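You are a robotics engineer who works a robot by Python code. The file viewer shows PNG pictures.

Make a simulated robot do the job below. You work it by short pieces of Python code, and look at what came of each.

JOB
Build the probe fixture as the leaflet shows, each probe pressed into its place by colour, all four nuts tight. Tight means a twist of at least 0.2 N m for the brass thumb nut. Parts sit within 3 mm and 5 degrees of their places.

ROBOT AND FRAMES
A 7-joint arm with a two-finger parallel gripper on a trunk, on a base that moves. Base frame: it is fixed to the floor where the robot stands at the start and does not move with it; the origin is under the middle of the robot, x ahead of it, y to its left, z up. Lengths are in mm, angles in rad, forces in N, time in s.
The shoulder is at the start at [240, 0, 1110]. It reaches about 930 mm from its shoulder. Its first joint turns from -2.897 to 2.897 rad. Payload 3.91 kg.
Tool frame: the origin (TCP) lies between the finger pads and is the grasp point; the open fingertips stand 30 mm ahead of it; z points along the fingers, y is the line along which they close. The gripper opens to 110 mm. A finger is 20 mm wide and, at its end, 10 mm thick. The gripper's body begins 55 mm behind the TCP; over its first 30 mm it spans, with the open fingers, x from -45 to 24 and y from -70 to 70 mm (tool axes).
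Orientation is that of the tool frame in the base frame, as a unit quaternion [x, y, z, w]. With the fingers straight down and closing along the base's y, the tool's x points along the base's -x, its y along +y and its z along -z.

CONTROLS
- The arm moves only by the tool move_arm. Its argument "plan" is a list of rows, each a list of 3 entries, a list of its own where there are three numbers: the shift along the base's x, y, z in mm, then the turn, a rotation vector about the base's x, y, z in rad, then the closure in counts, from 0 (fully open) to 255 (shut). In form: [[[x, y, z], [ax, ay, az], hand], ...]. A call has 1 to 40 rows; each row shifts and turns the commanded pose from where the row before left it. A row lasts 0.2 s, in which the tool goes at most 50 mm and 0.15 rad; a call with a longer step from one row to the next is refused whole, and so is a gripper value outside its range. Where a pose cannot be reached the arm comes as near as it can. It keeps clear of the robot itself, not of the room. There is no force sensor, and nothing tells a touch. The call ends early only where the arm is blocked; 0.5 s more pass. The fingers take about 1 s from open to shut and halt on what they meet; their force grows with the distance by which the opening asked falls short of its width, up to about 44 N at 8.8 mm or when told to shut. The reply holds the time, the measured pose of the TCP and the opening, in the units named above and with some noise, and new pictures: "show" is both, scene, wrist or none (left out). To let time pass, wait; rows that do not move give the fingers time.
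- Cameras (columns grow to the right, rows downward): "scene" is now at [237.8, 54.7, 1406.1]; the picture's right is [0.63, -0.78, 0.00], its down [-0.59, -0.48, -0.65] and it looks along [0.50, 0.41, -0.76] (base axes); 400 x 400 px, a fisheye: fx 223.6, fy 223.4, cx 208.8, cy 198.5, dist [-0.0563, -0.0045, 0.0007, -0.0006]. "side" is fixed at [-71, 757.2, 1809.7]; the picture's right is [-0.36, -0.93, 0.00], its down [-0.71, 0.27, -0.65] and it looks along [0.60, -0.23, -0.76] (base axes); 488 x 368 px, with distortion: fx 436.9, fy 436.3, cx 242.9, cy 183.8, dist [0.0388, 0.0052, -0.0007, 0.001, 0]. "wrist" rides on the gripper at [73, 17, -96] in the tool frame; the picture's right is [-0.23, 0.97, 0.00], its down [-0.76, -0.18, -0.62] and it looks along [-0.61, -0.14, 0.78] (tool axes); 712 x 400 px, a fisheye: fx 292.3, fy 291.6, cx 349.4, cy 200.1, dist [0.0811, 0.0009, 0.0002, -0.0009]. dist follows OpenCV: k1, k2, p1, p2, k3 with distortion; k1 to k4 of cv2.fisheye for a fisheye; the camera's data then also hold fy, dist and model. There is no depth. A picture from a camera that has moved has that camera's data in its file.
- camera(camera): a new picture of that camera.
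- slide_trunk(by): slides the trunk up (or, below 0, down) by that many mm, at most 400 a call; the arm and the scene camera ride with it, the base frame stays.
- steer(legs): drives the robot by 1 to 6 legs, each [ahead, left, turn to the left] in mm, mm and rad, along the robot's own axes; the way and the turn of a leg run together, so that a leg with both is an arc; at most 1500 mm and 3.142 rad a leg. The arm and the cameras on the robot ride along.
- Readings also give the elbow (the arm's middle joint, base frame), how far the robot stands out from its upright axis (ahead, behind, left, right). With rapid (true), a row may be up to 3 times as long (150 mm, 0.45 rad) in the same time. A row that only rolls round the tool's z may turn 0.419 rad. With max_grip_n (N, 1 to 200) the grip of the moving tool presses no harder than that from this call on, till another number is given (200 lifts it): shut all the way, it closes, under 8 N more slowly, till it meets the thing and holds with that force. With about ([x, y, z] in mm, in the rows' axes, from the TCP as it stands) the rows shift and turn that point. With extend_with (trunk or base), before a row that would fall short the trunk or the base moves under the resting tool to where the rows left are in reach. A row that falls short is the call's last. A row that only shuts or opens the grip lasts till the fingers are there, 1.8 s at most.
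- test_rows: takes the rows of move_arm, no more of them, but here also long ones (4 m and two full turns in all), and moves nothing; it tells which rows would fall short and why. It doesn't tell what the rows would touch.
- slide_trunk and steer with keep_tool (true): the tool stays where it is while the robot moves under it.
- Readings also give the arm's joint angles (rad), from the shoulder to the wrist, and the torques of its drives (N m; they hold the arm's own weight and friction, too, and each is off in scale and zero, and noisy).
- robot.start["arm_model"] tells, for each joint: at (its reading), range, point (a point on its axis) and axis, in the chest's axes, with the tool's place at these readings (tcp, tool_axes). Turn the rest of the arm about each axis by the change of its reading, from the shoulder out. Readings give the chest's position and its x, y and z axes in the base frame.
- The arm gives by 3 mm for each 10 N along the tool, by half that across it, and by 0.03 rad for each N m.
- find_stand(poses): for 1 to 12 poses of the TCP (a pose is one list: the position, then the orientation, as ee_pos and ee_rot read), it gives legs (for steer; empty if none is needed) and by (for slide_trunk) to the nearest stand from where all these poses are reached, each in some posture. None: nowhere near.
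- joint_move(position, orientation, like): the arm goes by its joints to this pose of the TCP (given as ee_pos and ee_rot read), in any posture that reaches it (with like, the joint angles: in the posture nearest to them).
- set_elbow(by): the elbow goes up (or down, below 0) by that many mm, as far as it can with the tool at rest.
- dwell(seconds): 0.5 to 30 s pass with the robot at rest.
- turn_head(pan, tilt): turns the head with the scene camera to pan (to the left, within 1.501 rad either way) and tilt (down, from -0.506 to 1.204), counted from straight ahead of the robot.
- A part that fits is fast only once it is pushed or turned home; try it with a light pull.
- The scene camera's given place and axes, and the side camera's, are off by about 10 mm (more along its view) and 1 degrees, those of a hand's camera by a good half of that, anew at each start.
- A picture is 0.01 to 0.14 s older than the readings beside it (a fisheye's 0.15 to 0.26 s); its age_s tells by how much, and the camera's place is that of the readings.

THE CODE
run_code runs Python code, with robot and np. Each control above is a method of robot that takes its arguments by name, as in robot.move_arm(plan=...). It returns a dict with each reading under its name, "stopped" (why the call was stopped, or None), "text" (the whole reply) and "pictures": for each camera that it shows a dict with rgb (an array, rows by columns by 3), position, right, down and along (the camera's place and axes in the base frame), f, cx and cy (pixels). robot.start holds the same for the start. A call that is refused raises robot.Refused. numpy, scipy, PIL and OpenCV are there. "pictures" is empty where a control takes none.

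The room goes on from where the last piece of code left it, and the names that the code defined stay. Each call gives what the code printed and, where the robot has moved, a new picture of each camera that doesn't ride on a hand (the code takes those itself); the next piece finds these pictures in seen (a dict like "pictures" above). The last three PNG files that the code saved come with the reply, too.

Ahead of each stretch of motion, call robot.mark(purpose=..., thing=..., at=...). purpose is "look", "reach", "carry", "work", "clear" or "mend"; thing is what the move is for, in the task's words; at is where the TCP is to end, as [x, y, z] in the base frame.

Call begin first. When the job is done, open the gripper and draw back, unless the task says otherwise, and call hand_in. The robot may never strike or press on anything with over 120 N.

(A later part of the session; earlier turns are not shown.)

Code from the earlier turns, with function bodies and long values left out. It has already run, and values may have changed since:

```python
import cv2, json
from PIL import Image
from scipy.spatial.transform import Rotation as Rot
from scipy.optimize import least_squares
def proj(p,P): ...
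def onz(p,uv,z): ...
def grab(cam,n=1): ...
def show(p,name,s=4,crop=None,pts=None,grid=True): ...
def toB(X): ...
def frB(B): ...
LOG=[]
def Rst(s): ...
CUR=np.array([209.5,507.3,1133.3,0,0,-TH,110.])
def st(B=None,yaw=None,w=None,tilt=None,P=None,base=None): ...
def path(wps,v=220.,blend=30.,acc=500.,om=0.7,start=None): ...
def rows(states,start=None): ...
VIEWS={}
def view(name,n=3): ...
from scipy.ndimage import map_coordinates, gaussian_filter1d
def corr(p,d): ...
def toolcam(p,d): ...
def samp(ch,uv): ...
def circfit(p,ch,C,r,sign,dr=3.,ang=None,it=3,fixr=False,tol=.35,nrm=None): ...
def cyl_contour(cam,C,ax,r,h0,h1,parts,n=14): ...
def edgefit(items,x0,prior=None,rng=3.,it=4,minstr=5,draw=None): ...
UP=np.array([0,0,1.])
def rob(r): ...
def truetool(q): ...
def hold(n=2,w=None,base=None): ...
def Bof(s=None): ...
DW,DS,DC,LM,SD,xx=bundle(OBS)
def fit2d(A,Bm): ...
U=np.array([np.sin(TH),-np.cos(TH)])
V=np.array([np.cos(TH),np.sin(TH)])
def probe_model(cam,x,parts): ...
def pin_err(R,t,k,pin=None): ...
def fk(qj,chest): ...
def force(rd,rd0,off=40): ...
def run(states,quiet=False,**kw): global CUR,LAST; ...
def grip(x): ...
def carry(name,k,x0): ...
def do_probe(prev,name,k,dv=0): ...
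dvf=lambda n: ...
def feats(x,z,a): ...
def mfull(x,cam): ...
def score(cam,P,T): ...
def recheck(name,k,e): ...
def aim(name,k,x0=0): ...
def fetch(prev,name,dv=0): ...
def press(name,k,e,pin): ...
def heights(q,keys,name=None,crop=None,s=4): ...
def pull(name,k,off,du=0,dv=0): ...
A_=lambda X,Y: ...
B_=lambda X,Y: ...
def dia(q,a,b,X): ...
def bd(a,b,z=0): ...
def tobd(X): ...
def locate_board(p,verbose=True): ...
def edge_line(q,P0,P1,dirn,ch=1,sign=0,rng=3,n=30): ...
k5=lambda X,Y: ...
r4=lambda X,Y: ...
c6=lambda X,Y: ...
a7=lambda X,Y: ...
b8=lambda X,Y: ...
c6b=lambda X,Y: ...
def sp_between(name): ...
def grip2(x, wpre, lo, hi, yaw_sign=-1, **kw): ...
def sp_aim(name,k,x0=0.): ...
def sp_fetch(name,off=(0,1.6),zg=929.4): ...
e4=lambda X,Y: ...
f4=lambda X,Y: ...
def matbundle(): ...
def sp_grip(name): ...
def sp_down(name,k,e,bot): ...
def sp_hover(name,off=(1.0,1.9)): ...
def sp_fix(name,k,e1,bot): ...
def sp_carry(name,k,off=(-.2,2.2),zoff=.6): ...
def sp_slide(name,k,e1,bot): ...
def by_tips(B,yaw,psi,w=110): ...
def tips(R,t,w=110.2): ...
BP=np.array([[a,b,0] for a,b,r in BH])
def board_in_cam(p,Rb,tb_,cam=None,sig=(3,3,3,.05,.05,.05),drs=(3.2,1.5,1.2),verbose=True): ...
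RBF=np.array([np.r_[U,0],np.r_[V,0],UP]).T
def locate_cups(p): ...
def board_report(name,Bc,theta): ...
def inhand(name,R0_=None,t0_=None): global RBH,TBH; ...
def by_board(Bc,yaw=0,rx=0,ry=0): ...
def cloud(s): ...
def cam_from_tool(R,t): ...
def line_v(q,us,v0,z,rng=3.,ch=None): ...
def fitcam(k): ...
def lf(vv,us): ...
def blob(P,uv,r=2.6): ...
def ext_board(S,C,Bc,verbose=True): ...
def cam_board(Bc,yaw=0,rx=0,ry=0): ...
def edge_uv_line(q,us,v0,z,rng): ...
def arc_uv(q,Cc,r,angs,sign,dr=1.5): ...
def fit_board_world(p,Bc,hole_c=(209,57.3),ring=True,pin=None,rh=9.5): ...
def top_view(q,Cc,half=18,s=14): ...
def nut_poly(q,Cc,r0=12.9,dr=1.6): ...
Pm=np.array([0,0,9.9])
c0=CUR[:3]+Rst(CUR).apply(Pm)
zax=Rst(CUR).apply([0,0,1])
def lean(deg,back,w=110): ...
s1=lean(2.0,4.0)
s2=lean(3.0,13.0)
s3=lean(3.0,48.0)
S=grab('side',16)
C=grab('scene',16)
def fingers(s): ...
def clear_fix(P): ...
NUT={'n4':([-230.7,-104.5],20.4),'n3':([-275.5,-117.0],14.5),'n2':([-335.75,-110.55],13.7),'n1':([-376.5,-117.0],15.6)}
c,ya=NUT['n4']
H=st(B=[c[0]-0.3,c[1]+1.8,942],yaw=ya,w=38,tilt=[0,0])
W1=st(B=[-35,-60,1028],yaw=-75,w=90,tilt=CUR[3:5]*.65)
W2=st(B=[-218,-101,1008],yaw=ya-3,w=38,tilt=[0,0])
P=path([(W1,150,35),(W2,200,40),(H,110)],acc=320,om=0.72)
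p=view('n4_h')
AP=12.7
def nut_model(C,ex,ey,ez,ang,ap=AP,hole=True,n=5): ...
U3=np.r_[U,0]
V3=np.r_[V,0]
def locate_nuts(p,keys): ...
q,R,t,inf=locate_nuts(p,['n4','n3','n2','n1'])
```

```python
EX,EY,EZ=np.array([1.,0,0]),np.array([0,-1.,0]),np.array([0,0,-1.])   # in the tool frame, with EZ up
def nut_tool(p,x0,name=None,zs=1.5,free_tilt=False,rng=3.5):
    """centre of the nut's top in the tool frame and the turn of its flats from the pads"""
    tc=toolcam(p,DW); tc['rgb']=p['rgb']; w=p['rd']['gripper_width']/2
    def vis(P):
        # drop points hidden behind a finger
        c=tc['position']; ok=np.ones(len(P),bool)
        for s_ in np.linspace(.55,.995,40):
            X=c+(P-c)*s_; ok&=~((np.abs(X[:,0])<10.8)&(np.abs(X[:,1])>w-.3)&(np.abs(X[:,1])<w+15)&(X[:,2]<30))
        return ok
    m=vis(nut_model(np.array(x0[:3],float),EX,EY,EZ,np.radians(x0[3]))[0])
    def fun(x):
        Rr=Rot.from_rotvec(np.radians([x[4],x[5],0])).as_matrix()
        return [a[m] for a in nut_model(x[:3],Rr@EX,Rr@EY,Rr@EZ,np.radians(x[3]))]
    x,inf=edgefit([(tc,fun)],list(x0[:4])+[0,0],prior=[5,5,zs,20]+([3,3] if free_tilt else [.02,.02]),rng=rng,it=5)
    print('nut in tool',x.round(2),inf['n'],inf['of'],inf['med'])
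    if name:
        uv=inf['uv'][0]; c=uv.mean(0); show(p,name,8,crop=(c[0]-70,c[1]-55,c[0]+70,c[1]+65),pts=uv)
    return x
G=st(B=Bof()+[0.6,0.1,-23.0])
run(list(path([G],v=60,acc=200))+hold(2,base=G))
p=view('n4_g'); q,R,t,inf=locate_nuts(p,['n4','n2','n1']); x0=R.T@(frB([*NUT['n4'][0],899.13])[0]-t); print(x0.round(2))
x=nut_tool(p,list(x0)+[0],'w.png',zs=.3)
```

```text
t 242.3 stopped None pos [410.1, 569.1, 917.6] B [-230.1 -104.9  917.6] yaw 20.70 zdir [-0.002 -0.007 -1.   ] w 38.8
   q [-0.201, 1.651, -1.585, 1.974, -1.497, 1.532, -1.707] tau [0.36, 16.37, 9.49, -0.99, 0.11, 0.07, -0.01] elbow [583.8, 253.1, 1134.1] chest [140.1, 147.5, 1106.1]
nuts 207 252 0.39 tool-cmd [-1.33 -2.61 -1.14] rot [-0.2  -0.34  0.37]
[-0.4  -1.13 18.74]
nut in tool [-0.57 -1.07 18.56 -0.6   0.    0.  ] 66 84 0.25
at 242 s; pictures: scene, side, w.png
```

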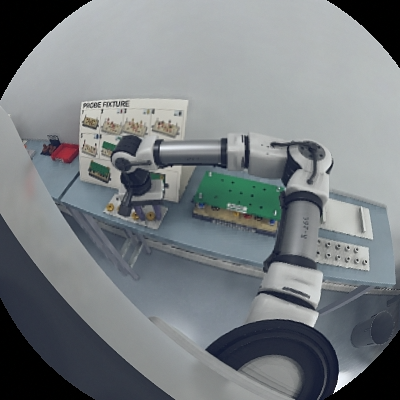

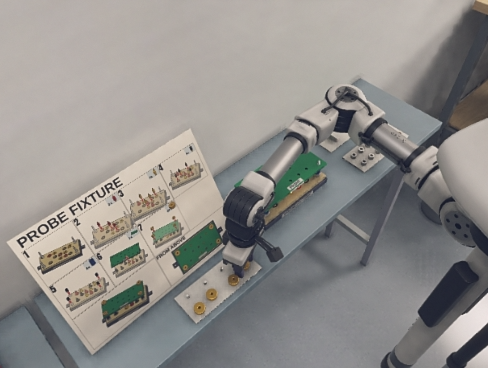

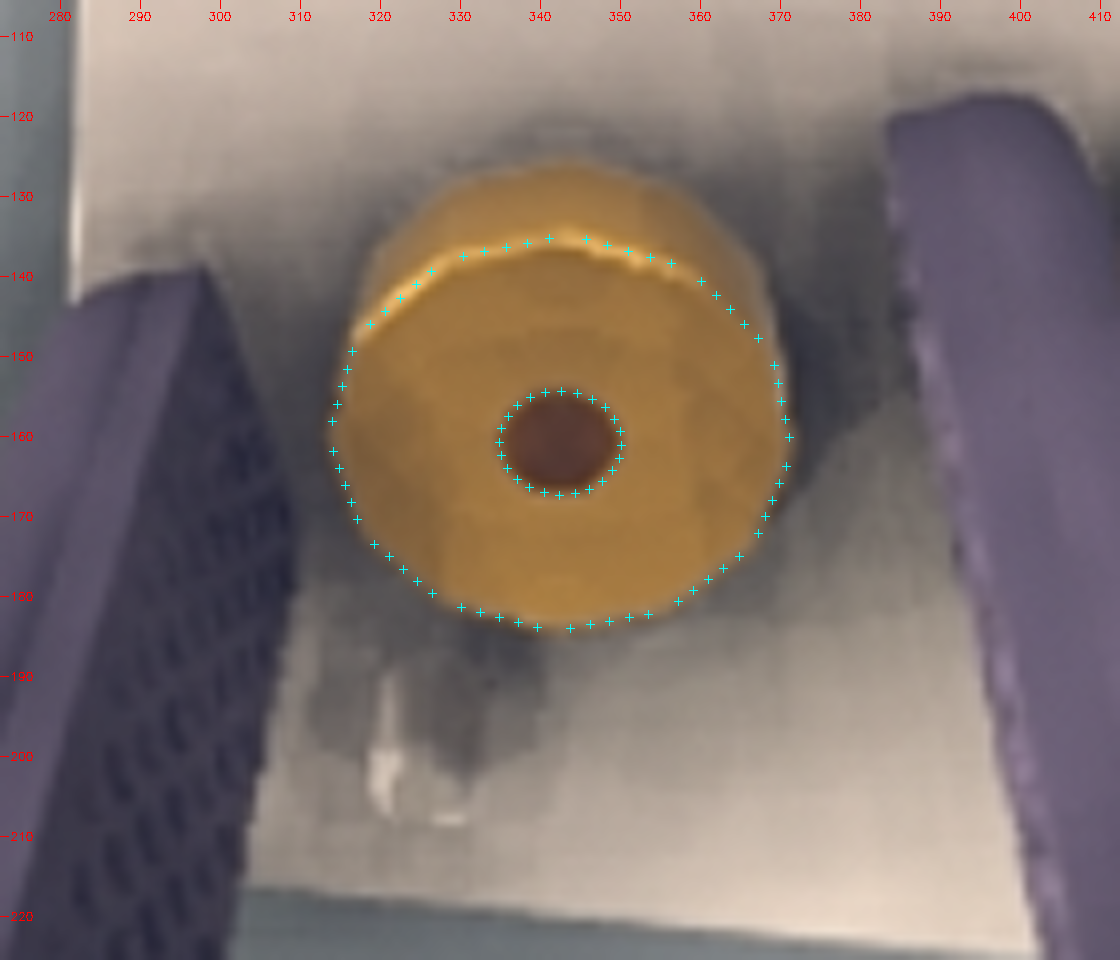

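```python
r=run([st(w=0)],max_grip_n=20)
assert 22<r['gripper_width']<27
p=view('n4_c'); NX=nut_tool(p,[-0.5,0,18.6,0],'s.png',zs=.3)
b=Bof()
def nut_state(Bn,yaw,w=None,nx=None):
    """state that puts the centre of the nut's top at Bn"""
    nx=NX if nx is None else nx; s=st(yaw=yaw,w=w,tilt=[0,0]); s[:3]=frB(Bn)[0]-Rst(s).apply(nx[:3]); return s
H=nut_state([-98-0.2,-42+2.0,965.3+14.8+17+1],62)
W1=st(B=b+[6,3,85],yaw=28); W2=st(B=Bof(H)+[-12,-6,12],yaw=60)
P=path([(W1,150,45),(W2,190,20),(H,70)],acc=300,om=0.72); print(len(P),clear_fix(P))
print(robot.test_rows(plan=rows(P))['text'])
robot.mark(purpose='carry',thing='brass thumb nut',at=[float(x) for x in frB([-98,-42,995])[0].round(1)])
run(list(P)+hold(3,base=H)); print(LAST["joints allow a turn about the tool's z of"])
p=view('n4_s'); show(p,'w.png',2); NX=nut_tool(p,NX,'s.png',zs=.3)
```

```text
t 243.7 stopped None pos [410.1, 569.1, 917.7] B [-230.1 -104.9  917.7] yaw 20.70 zdir [-0.002 -0.007 -1.   ] w 24.1
   q [-0.201, 1.651, -1.583, 1.974, -1.497, 1.532, -1.707] tau [0.03, 15.94, 9.26, -1.05, 0.11, 0.03, -0.01] elbow [585.0, 256.9, 1137.2] chest [140.1, 147.5, 1106.0]
nut in tool [-2.55 -0.74 21.62 -0.59 -0.    0.  ] 60 65 0.31
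10 20.7
every row is in reach
t 246.4 stopped None pos [516.5, 467.3, 1018.8] B [ -96.3  -43.5 1018.8] yaw 62.07 zdir [-0.002 -0.001 -1.   ] w 24.1
   q [0.178, 1.712, -1.346, 2.039, -1.34, 1.707, -2.709] tau [-0.06, 15.57, 9.19, -2.17, 0.11, 0.06, 0.02] elbow [596.2, 119.2, 1167.2] chest [139.7, 147.3, 1109.1]
[5.76, -0.175]
nut in tool [-0.02 -0.11 18.    0.27 -0.   -0.  ] 57 66 0.3
at 246 s; pictures: scene, side, w.png, s.png
```

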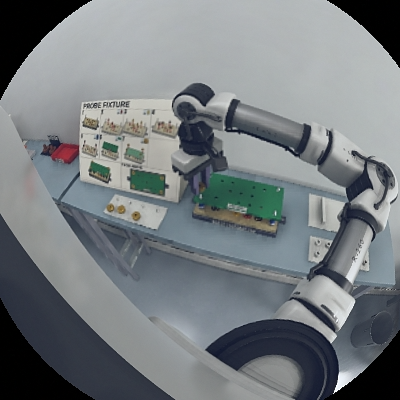

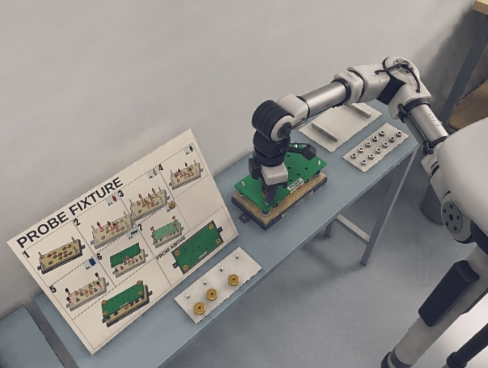

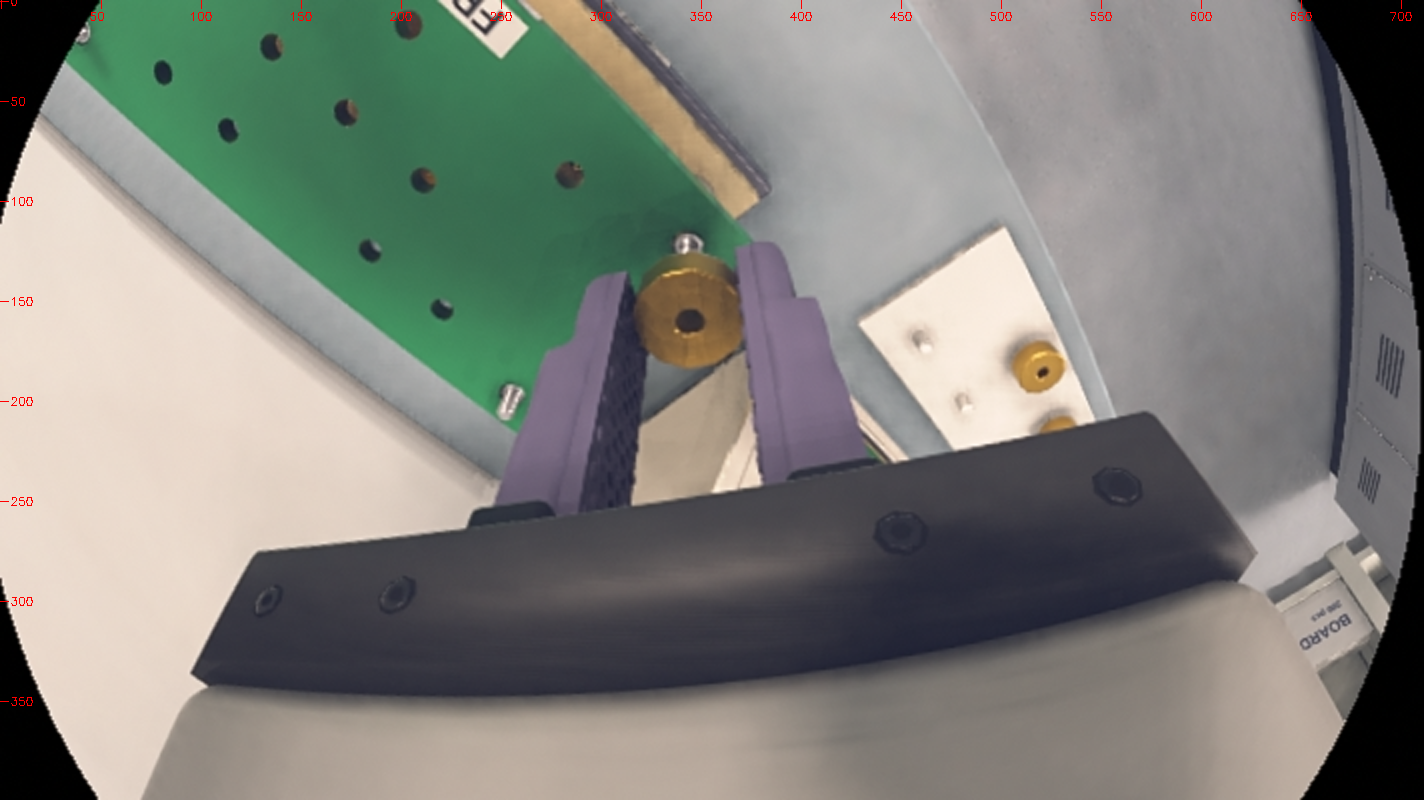

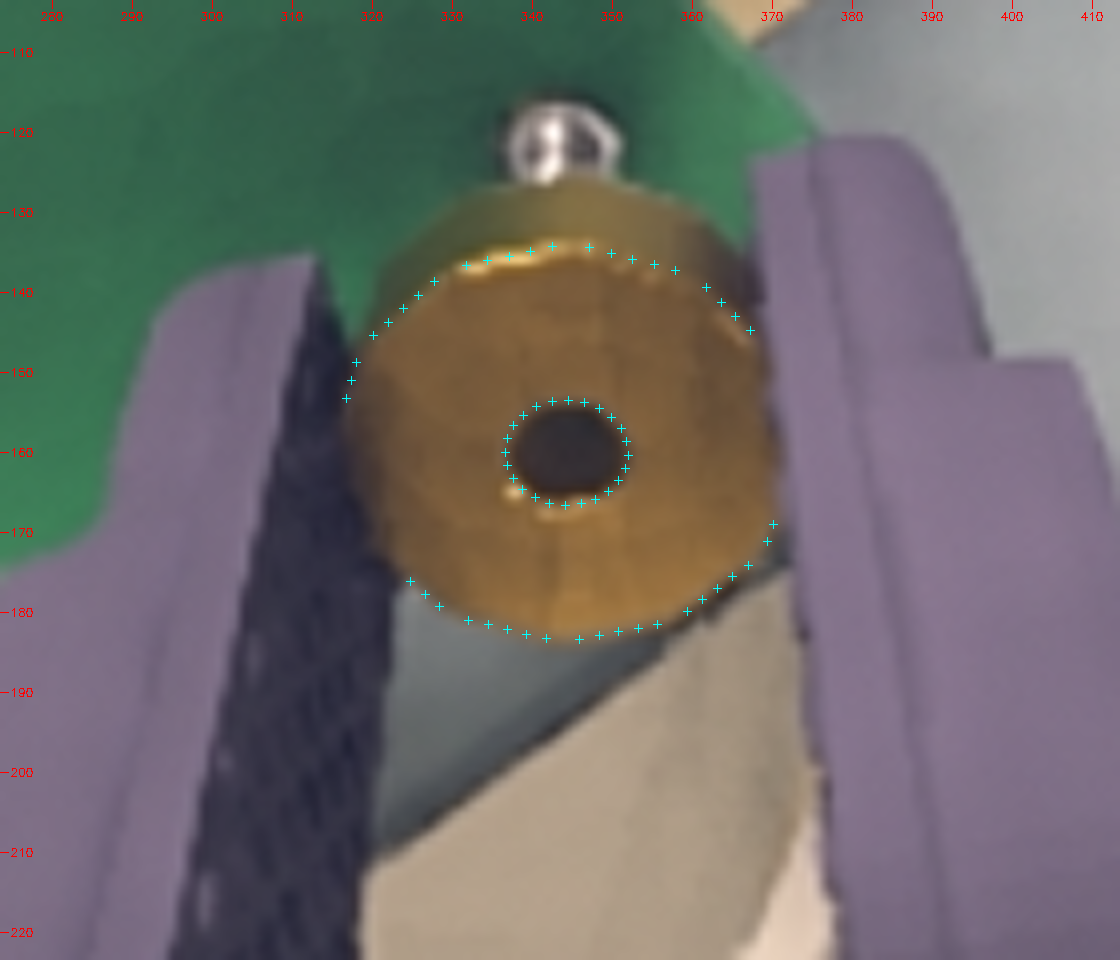

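```python
BOFF=np.array([0.,0.,0.])  # du,dv,yaw of the board against the studs
def board_world(): return RBF@Rot.from_rotvec([0,0,np.pi+np.radians(BOFF[2])]).as_matrix(),frB([BOFF[0],BOFF[1],954.1])[0]
def hidden(q,X,w):
    """is X hidden by the hand?"""
    R,t=truetool(q); c=R.T@(q['position']-t); P=(np.atleast_2d(X)-t)@R; ok=np.ones(len(P),bool)
    for s_ in np.linspace(.1,.995,120):
        Y=c+(P-c)*s_
        ok&=~((np.abs(Y[:,0])<13)&(np.abs(Y[:,1])<w/2+18)&(Y[:,2]<33)&(Y[:,2]>-60))
        ok&=~((Y[:,0]<27)&(np.abs(Y[:,1])<75)&(Y[:,2]<-52))
    return ~ok
def locate_top(p,verbose=True):
    """true camera against the seated board (holes and edges)"""
    q0=corr({k:v for k,v in p.items() if k!='fit'},DW); Rb,tb=board_world(); w=p['rd']['gripper_width']; q=q0; d=np.zeros(6)
    Hs=np.array(BP)[:11]@Rb.T+tb; g=p['rgb'].astype(np.float32); green=g[...,1]-0.75*g[...,0]
    E=np.array([[x,sy*56,0] for sy in(1,-1) for x in np.arange(-110,111,5.)]+[[sx*116,y,0] for sx in(1,-1) for y in np.arange(-50,51,5.)])
    N=np.array([[0,sy,0] for sy in(1,-1) for x in np.arange(-110,111,5.)]+[[sx,0,0] for sx in(1,-1) for y in np.arange(-50,51,5.)])@Rb.T; E=E@Rb.T+tb
    for dr in(3.0,1.5,1.1):
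        ob=[]
        for X in Hs:
            uv=proj(q,X)[0]
            if not(20<uv[0]<690 and 9<uv[1]<390) or hidden(q,X,w)[0]: continue
            f=circfit(q,green,X,3.75,1,dr=dr)
            if f and f['n']>=50 and abs(f['r']-3.75)<.5: ob.append((X,f['uv']))
        X=np.array([o[0] for o in ob]).reshape(-1,3); uv=np.array([o[1] for o in ob]).reshape(-1,2)
        # edges whose side face the camera does not see
        m=(((q['position']-E)*N).sum(1)<-3)&~hidden(q,E,w); e=proj(q,E); m&=(e[:,0]>45)&(e[:,0]<665)&(e[:,1]>6)&(e[:,1]<390)
        ss=np.arange(-dr,dr,.04); U_=proj(q,(E[m][:,None]+N[m][:,None]*ss[None,:,None]).reshape(-1,3)).reshape(m.sum(),len(ss),2)
        gg=-gaussian_filter1d(samp(green,U_),8,axis=1,order=1,mode='nearest')*25; j=gg.argmax(1); ok=(j>2)&(j<len(ss)-3)&(gg.max(1)>8)
        eu=U_[np.arange(len(j)),j][ok]; Ee=E[m][ok]; Ne=N[m][ok]
        def f(d):
            c=corr(q0,d); r=[d/[1.5,1.5,1.5,.002,.002,.002]]
            if len(X): r.append(rob(((proj(c,X)-uv)/.12).ravel()))
            if len(eu): r.append(rob(((onz(c,eu,954.1)-Ee)*Ne).sum(1)/.2)*.35)
            return np.concatenate(r)
        s=least_squares(f,d); d=s.x; q=corr(q0,d)
    p['fit']=q; q['rgb']=p['rgb']; R,t=truetool(q); sd=np.sqrt(np.diag(np.linalg.inv(s.jac.T@s.jac)))
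    if verbose: print('top: holes',len(X),'edge pts',len(eu),'cost',round(s.cost,1),'tool-cmd',(toB(t)-toB(p['cmd'][:3]))[0].round(2),'rot',np.degrees(RBF.T@(Rot.from_matrix(R)*Rst(p['cmd']).inv()).as_rotvec()).round(2),'sd',sd[:3].round(2))
    return q,R,t
ims=[]
for k,studs in(('n4_s',[(-98,-42),(-98,42)]),('bd_off',[(98,42)]),('n4_h',[(-98,-42)])):
    q,R,t=locate_top(VIEWS[k])
    for u,v in studs:
        Cc=frB([u,v,954.1])[0]
        fun=lambda x:[np.vstack(a) for a in zip(cyl_contour(q,Cc+U3*x[0]+V3*x[1],UP,3.0,2,9,[('side',1,0,1),('side',-1,0,1)],8),cyl_contour(q,Cc+U3*x[0]+V3*x[1],UP,4.0,0,0,[('arc',0,-100,100)],14))]
        x,inf=edgefit([(q,fun)],[0,0],rng=2.); print(k,u,v,x.round(2),inf['n'],inf['of'])
        c=proj(q,Cc+[0,0,4])[0]; a=np.linspace(0,2*np.pi,24); show(q,'tmp.png',12,crop=(c[0]-16,c[1]-16,c[0]+16,c[1]+16),pts=np.vstack([proj(q,fun([0,0])[0]),proj(q,Cc+np.c_[2*np.cos(a),2*np.sin(a),11.2+0*a])]),grid=False); ims.append(np.array(Image.open('tmp.png'))[:372,:372])
Image.fromarray(np.hstack(ims)).save('w.png')
```

```text
top: holes 9 edge pts 38 cost 9.6 tool-cmd [-1.24 -2.47 -0.85] rot [-0.15 -0.15 -0.07] sd [0.19 0.25 0.2 ]
n4_s -98 -42 [-0.48 -0.1 ] 18 30
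n4_s -98 42 [-0.55 -0.55] 20 30
top: holes 3 edge pts 26 cost 2.3 tool-cmd [ 0.14 -1.88 -1.2 ] rot [-0.13  0.08  0.07] sd [0.3  0.28 0.2 ]
bd_off 98 42 [-0.4  -0.65] 27 30
top: holes 4 edge pts 0 cost 6.4 tool-cmd [-0.98 -0.83 -2.24] rot [-0.24 -0.22  0.18] sd [0.79 0.34 0.8 ]
n4_h -98 -42 [-0.95 -0.42] 30 30
at 246 s; pictures: tmp.png, w.png
```

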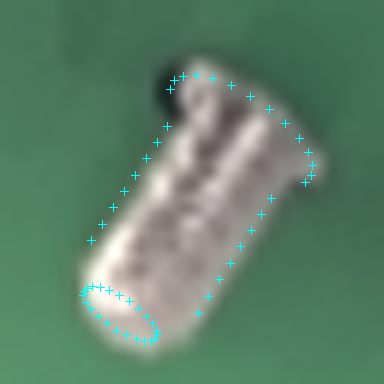

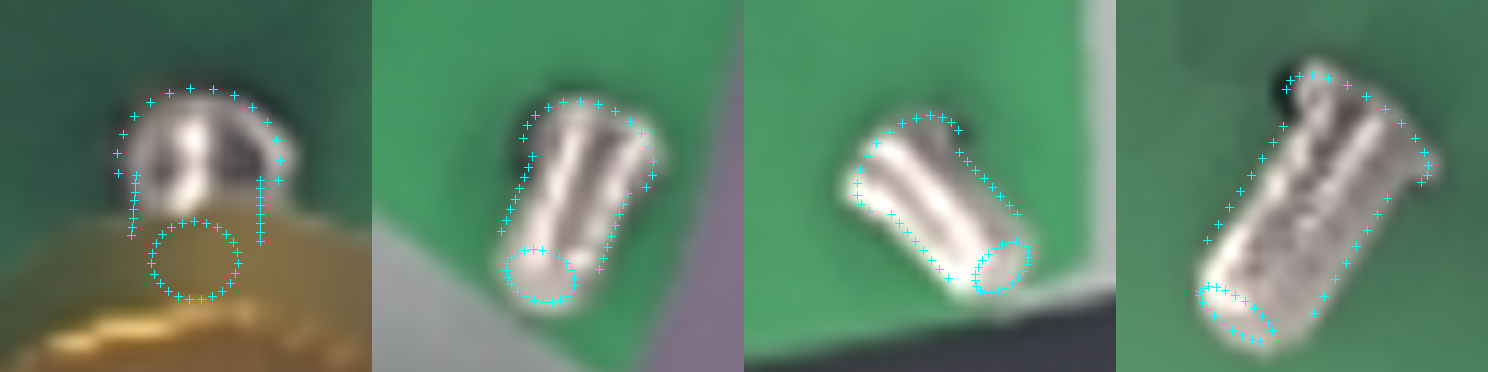

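```python
BOFF=np.array([0.45,0.4,0.])
def nut_tool(p,x0,name=None,zs=None,free_tilt=False,rng=3.0,verbose=True):
    """centre of the nut's top in the tool frame (its depth held at x0[2] unless zs) and the turn of its flats from the pads"""
    tc=toolcam(p,DW); tc['rgb']=p['rgb']; w=p['rd']['gripper_width']/2
    P=nut_model(np.array(x0[:3],float),EX,EY,EZ,np.radians(x0[3]))[0]; c=tc['position']; m=np.ones(len(P),bool)
    for s_ in np.linspace(.55,.995,40):
        X=c+(P-c)*s_; m&=~((np.abs(X[:,0])<10.8)&(np.abs(X[:,1])>w-.3)&(np.abs(X[:,1])<w+15)&(X[:,2]<30))
    def fun(x): return [a[m] for a in nut_model(np.r_[x[:2],x[3] if zs else x0[2]],EX,EY,EZ,np.radians(x[2]))]
    x,inf=edgefit([(tc,fun)],[x0[0],x0[1],x0[3],x0[2]],prior=[5,5,20,zs or 1],rng=rng,it=5); x=np.array([x[0],x[1],x[3],x[2]])
    if verbose: print('nut in tool',x.round(2),inf['n'],inf['of'],inf['med'])
    if name:
        uv=inf['uv'][0]; c=uv.mean(0); show(p,name,8,crop=(c[0]-70,c[1]-55,c[0]+70,c[1]+65),pts=uv)
    return x
NH=14.8
p=VIEWS['n4_s']; NX=nut_tool(p,[-0.4,0,18.7,0]); q,R,t=locate_top(p)
def nut_err(R,t,uv): 
    bot=toB(t+R@(NX[:3]+[0,0,NH]))[0]; print('nut bottom',(bot-[uv[0],uv[1],0]).round(2)); return bot-[uv[0],uv[1],0]
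e=nut_err(R,t,(-98,-42))
G=st(B=Bof()-[e[0],e[1],e[2]-966.8]); G0=st(B=Bof(G)+[0,0,9])
run(list(path([(G0,40,4),(G,30)],acc=150))+hold(2,base=G))
p=view('n4_s2'); q,R,t=locate_top(p); e=nut_err(R,t,(-98,-42)); RD_FREE=LOG[-1]
S=grab('side',8); show(S,'s.png',10,crop=(230,150,310,230)); C=grab('scene',8); show(C,'c.png',10,crop=(165,150,245,230))
```

```text
nut in tool [-0.44 -0.23 18.7  -0.3 ] 55 65 0.3
top: holes 9 edge pts 38 cost 9.8 tool-cmd [-0.8  -2.07 -0.86] rot [-0.15 -0.15 -0.07] sd [0.19 0.25 0.2 ]
nut bottom [  0.71  -1.6  985.36]
t 247.7 stopped None pos [518.4, 468.7, 998.8] B [-96.9 -41.2 998.8] yaw 61.91 zdir [ 0.003 -0.    -1.   ] w 24.1
   q [0.176, 1.689, -1.384, 2.046, -1.379, 1.684, -2.712] tau [0.13, 14.98, 9.11, -1.84, 0.12, 0.06, -0.04] elbow [597.0, 120.2, 1156.8] chest [139.7, 147.3, 1109.1]
top: holes 9 edge pts 32 cost 9.7 tool-cmd [-1.37 -1.01 -0.92] rot [-0.1  -0.2  -0.14] sd [0.15 0.21 0.18]
nut bottom [ -0.54   1.09 966.74]
at 248 s; pictures: scene, side, s.png, c.png
```

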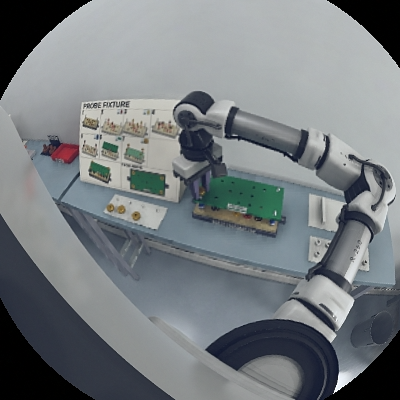

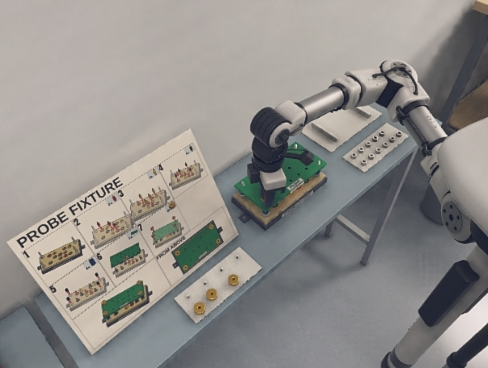

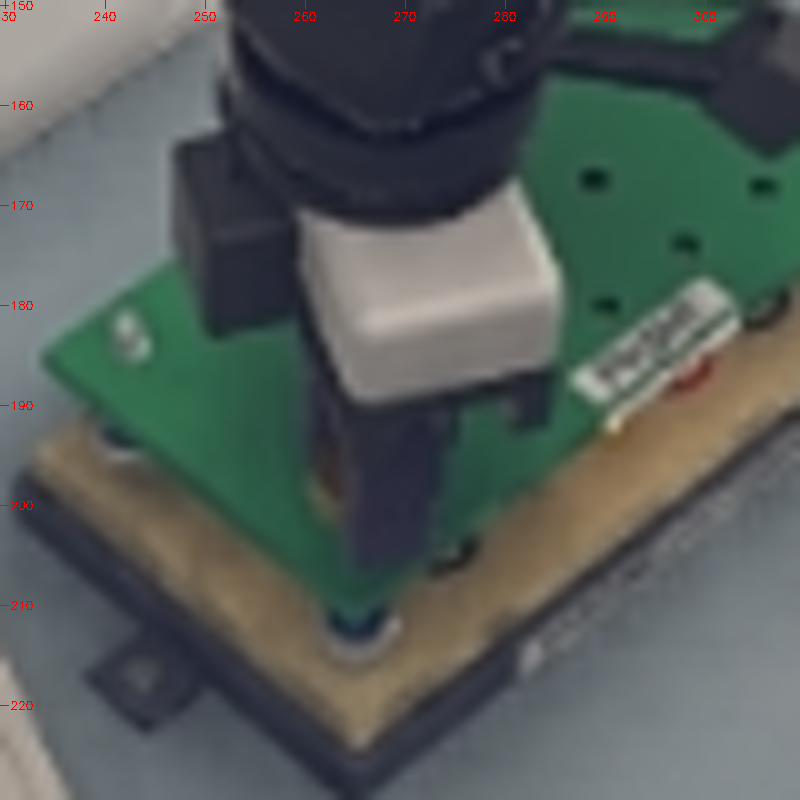

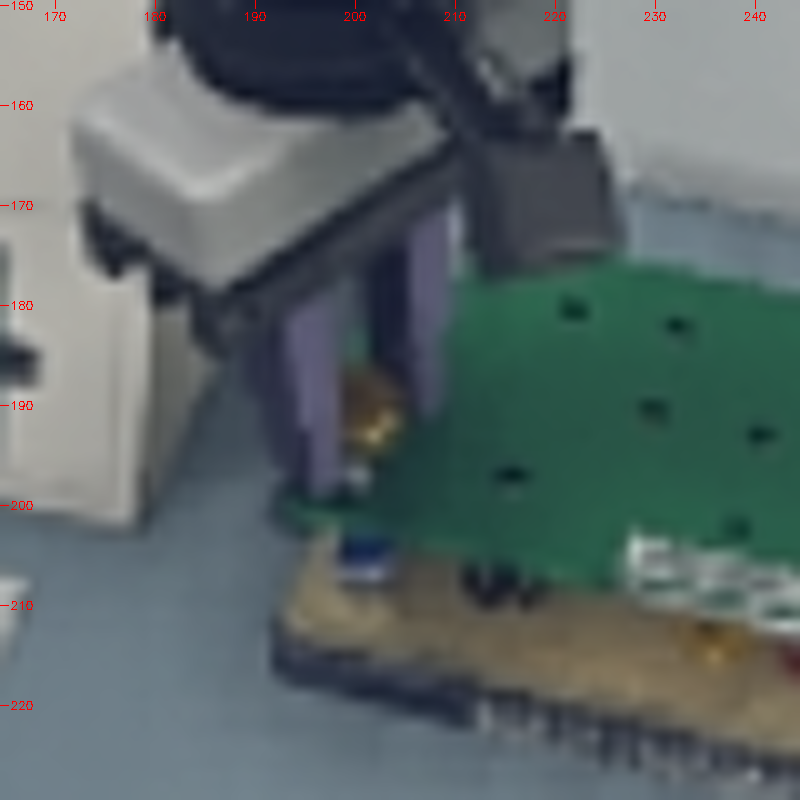

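```python
G0=st(B=Bof()+[0.45,-0.8,-0.8]); G=st(B=Bof(G0)+[0,0,-3.6])
run(list(path([(G0,8,.5),(G,10)],acc=60))+hold(2,base=G))
print(force(LOG[-1],RD_FREE,30))
p=view('n4_s3'); q,R,t=locate_top(p); x=nut_tool(p,NX,'w.png'); e=nut_err(R,t,(-98,-42))
```

```text
t 249.0 stopped None pos [517.1, 467.5, 999.1] B [-96.2 -42.9 999.1] yaw 61.91 zdir [ 0.002  0.001 -1.   ] w 24.1
   q [0.182, 1.688, -1.386, 2.054, -1.382, 1.681, -2.707] tau [-0.19, 14.26, 7.35, -1.55, 0.13, 0.02, -0.01] elbow [596.7, 119.7, 1159.5] chest [139.5, 147.2, 1109.2]
[ 0.23  0.05  4.51 -0.03]
top: holes 9 edge pts 32 cost 8.2 tool-cmd [-0.87 -2.14  1.68] rot [-0.03 -0.18 -0.12] sd [0.15 0.2  0.17]
nut in tool [-0.43 -0.24 18.7   0.72] 58 66 0.32
nut bottom [  0.4   -0.8  964.93]
at 249 s; pictures: scene, side, w.png
```

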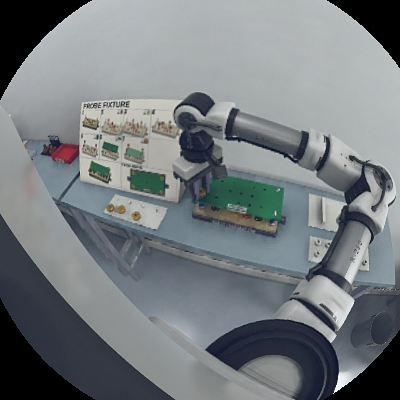

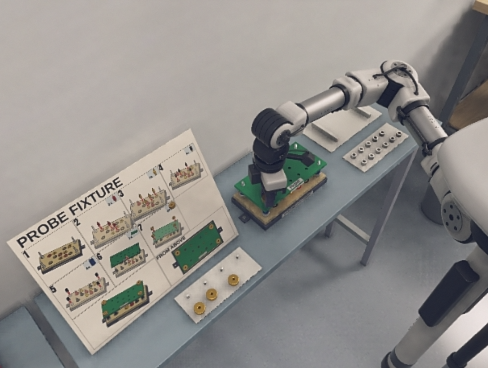

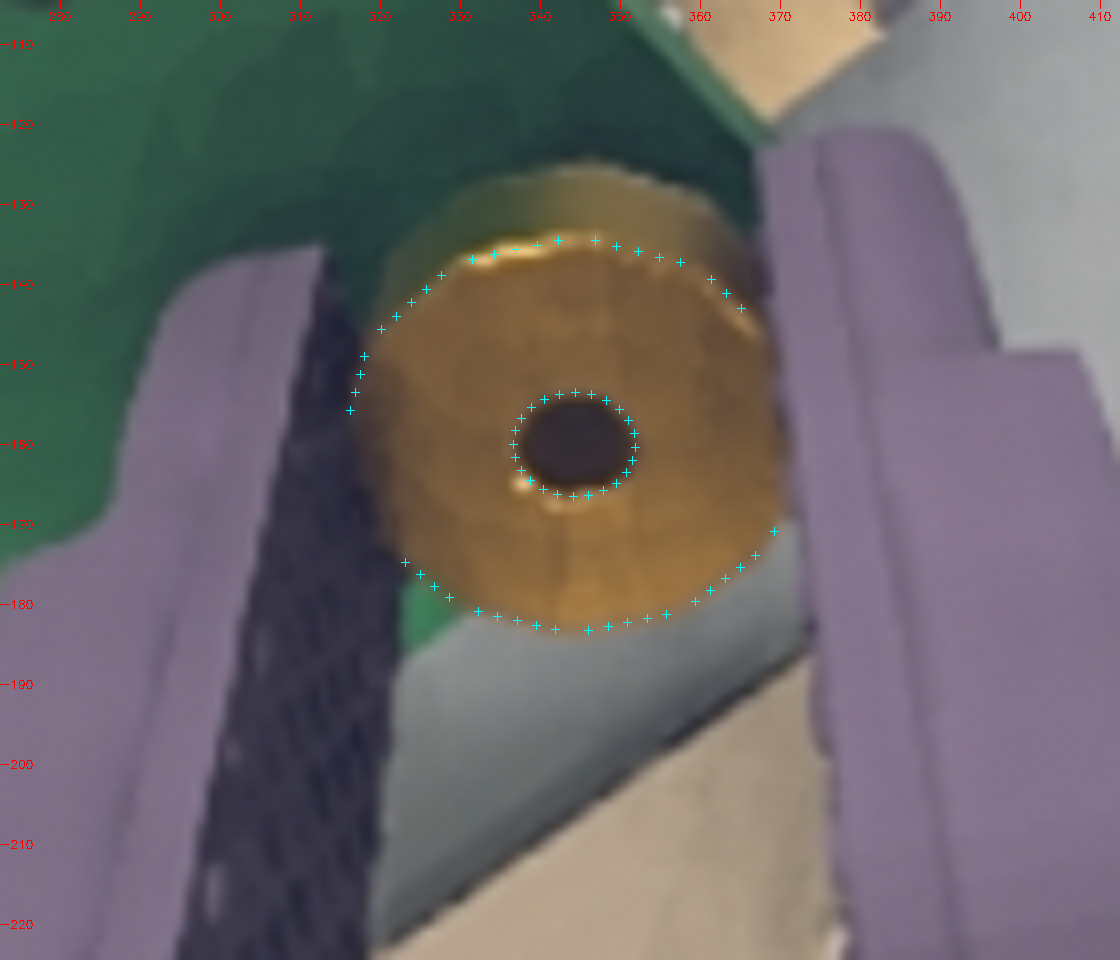

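```python
def ncmd(s=None,nx=None):
    s=CUR if s is None else s; nx=NX if nx is None else nx; return toB(s[:3]+Rst(s).apply(nx[:3]))[0]
def turn_states(dyaw,dB,n,ease=True,shift_rows=None,w=None):
    """n rows turning by dyaw (deg) about the nut while it shifts by dB"""
    n0=ncmd(); y0=np.degrees(CUR[5]); out=[]
    if ease and n>=3:
        v=np.ones(n); v[0]=v[-1]=.5; f=np.cumsum(v)/v.sum()
    else: f=np.arange(1,n+1)/n
    for i,a in enumerate(f):
        g=a if shift_rows is None else min((i+1)/shift_rows,1)
        out.append(nut_state(n0+np.array([dB[0]*g,dB[1]*g,dB[2]*a]),y0+dyaw*a,w))
    return out
robot.mark(purpose='work',thing='brass thumb nut',at=[float(x) for x in CUR[:3].round(1)])
P=turn_states(-24,[-0.4,0.8,0.3],4,shift_rows=2)
run(P+hold(2,base=P[-1])); print(force(LOG[-1],RD_FREE,30))
p=view('n4_t1'); q,R,t=locate_top(p); x=nut_tool(p,NX,'w.png'); e=nut_err(R,t,(-98,-42))
```

```text
t 250.4 stopped None pos [517.8, 469.0, 995.7] B [-97.4 -41.6 995.7] yaw 37.98 zdir [-0.001 -0.003 -1.   ] w 24.1
   q [0.183, 1.717, -1.408, 2.051, -1.365, 1.649, -2.295] tau [-0.35, 15.43, 9.26, -2.31, 0.15, 0.12, -0.06] elbow [596.7, 118.1, 1167.1] chest [139.7, 147.3, 1109.1]
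[-0.01  0.02 -1.02  0.02]
top: holes 11 edge pts 32 cost 8.5 tool-cmd [-0.93 -1.97 -1.33] rot [-0.21 -0.14 -0.14] sd [0.14 0.18 0.17]
nut in tool [-0.55 -0.3  18.7  -1.24] 54 66 0.35
nut bottom [ -0.09   0.07 962.23]
at 250 s; pictures: scene, side, w.png
```

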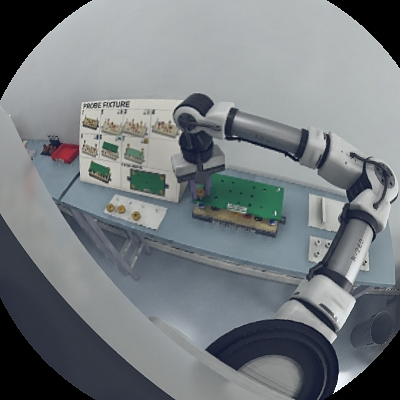

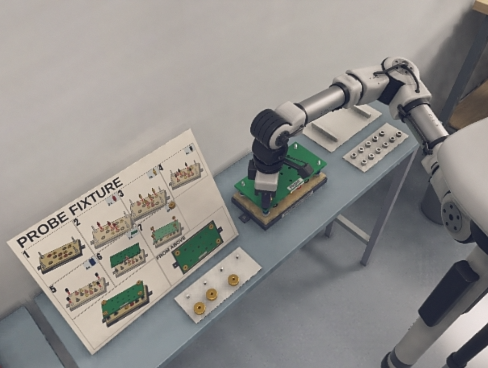

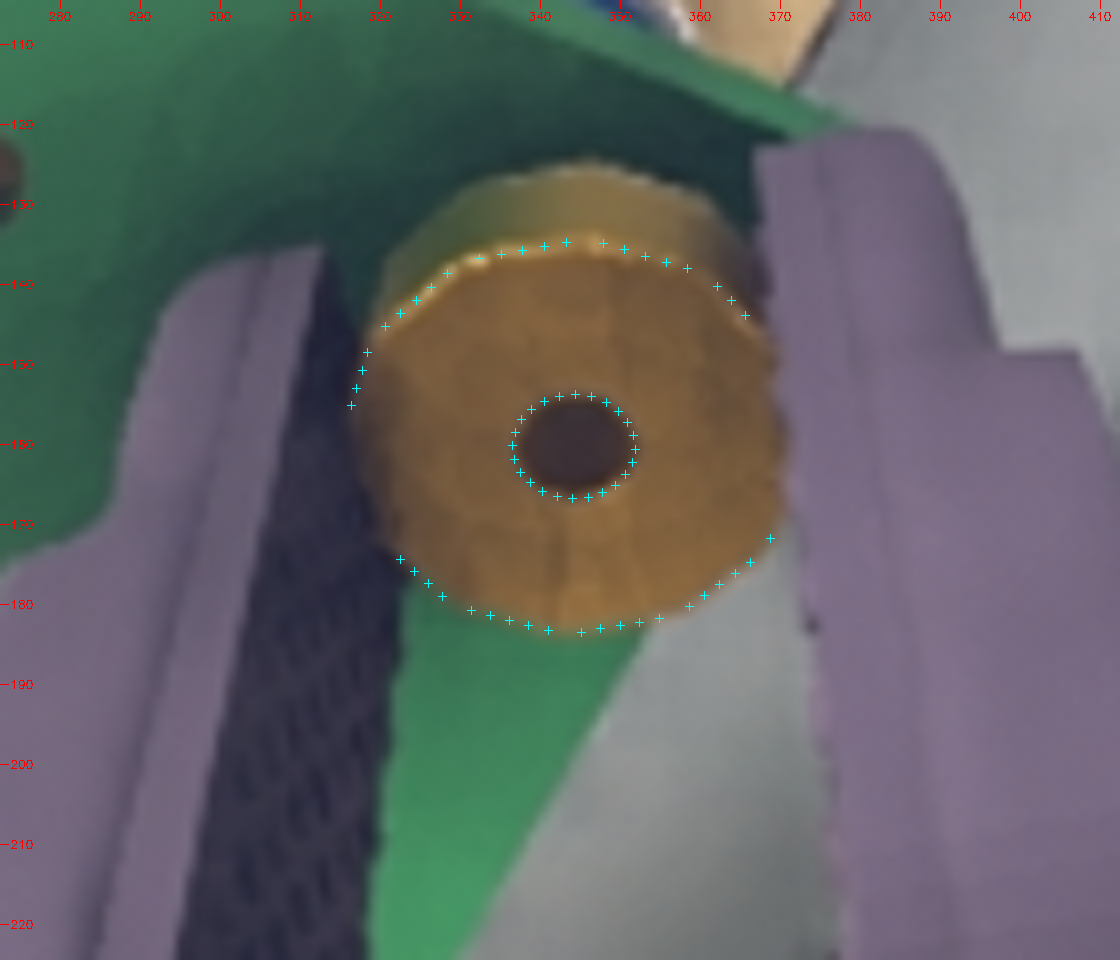

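```python
G=st(B=Bof()+[0,0,-3.2])
run(list(path([G],v=10,acc=80))+hold(2,base=G)); print(force(LOG[-1],RD_FREE,30))
p=view('n4_t2'); q,R,t=locate_top(p); x=nut_tool(p,NX); e=nut_err(R,t,(-98,-42))
```

```text
t 251.5 stopped None pos [516.7, 468.6, 992.3] B [-97.4 -42.8 992.3] yaw 38.14 zdir [ 0.001 -0.002 -1.   ] w 24.1
   q [0.185, 1.712, -1.415, 2.053, -1.374, 1.644, -2.297] tau [-0.05, 15.48, 8.88, -2.28, 0.09, 0.19, 0.0] elbow [598.0, 117.3, 1163.2] chest [139.7, 147.3, 1109.1]
[-0.43 -0.23 -0.32 -0.04]
top: holes 11 edge pts 32 cost 7.8 tool-cmd [-0.56 -1.57 -0.73] rot [-0.19 -0.08 -0.02] sd [0.14 0.17 0.16]
nut in tool [-0.54 -0.28 18.7  -1.52] 53 66 0.39
nut bottom [  0.24   0.48 959.63]
at 252 s; pictures: scene, side
```

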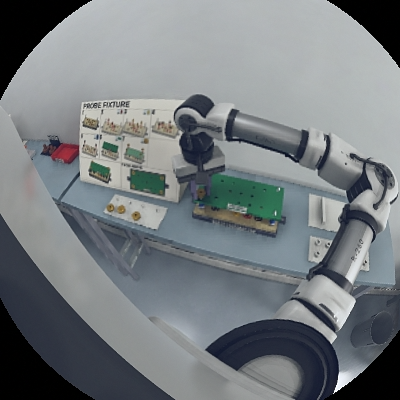

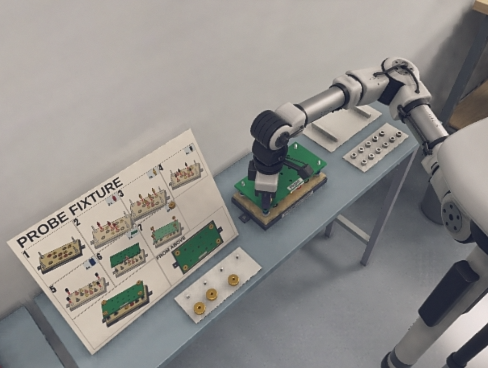

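```python
G=st(B=Bof()+[-0.1,-0.2,-3.0])
run(list(path([G],v=10,acc=80))+hold(2,base=G)); print(force(LOG[-1],RD_FREE,30))
p=view('n4_t3'); q,R,t=locate_top(p); x=nut_tool(p,NX); e=nut_err(R,t,(-98,-42))
```

```text
t 252.6 stopped None pos [517.9, 469.1, 990.2] B [-97.4 -41.5 990.2] yaw 38.14 zdir [-0.001 -0.003 -1.   ] w 23.2
   q [0.183, 1.709, -1.419, 2.053, -1.377, 1.642, -2.297] tau [0.17, 14.51, 8.11, -1.78, 0.05, 0.09, -0.01] elbow [596.7, 113.8, 1165.3] chest [139.6, 147.2, 1109.2]
[-0.12 -0.29  2.65 -0.03]
top: holes 11 edge pts 30 cost 7.2 tool-cmd [-0.8  -1.43  0.17] rot [-0.28 -0.13 -0.04] sd [0.13 0.17 0.16]
nut in tool [-0.83 -0.25 18.7  -4.58] 47 63 0.37
nut bottom [ -0.06   0.37 957.52]
at 253 s; pictures: scene, side
```

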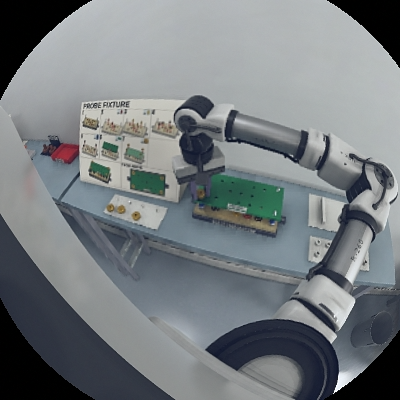

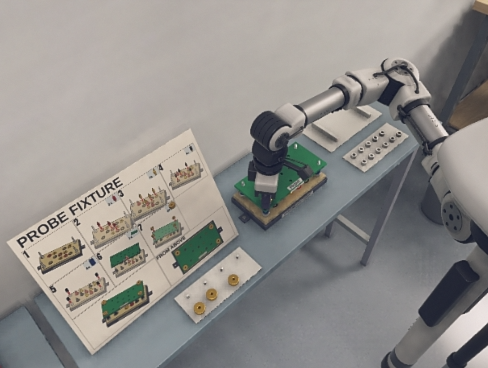

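```python
p=view('n4_t3b',8); x=nut_tool(p,NX,'w.png'); 
a=VIEWS['n4_t2']['rgb'][110:200,295:395]; b=p['rgb'][110:200,295:395]
Image.fromarray(cv2.resize(np.hstack([a,b]),None,fx=7,fy=7,interpolation=cv2.INTER_CUBIC)).save('s.png')
print(LAST['text'])
```

```text
nut in tool [-0.82 -0.24 18.7  -4.73] 48 63 0.39
clock: 252.6
ee_pos: [517.9, 469.1, 990.2]
ee_rot: [-0.498, 0.867, -0.001, -0.001]
gripper_width: 23.2
joint angles: [0.183, 1.709, -1.419, 2.053, -1.377, 1.642, -2.297]
joint torques: [0.17, 14.51, 8.11, -1.78, 0.05, 0.09, -0.01]
elbow: [596.7, 113.8, 1165.3]
joints allow a turn about the tool's z of: [5.411, -0.698]
trunk travel left (down, up): [-625.0, 57.0]
robot x, y, heading: [-1.9, 146.9, -0.003]
stands out: [662.0, 340.0, 370.0, 340.0]
chest position: [139.6, 147.2, 1109.2]
chest axes: [[1.0, 0.0, 0.0001], [0.0, 1.0, 0.0001], [-0.0001, -0.0001, 1.0]]
head pan, tilt: [0.679, 0.866]
at 253 s; pictures: w.png, s.png
```

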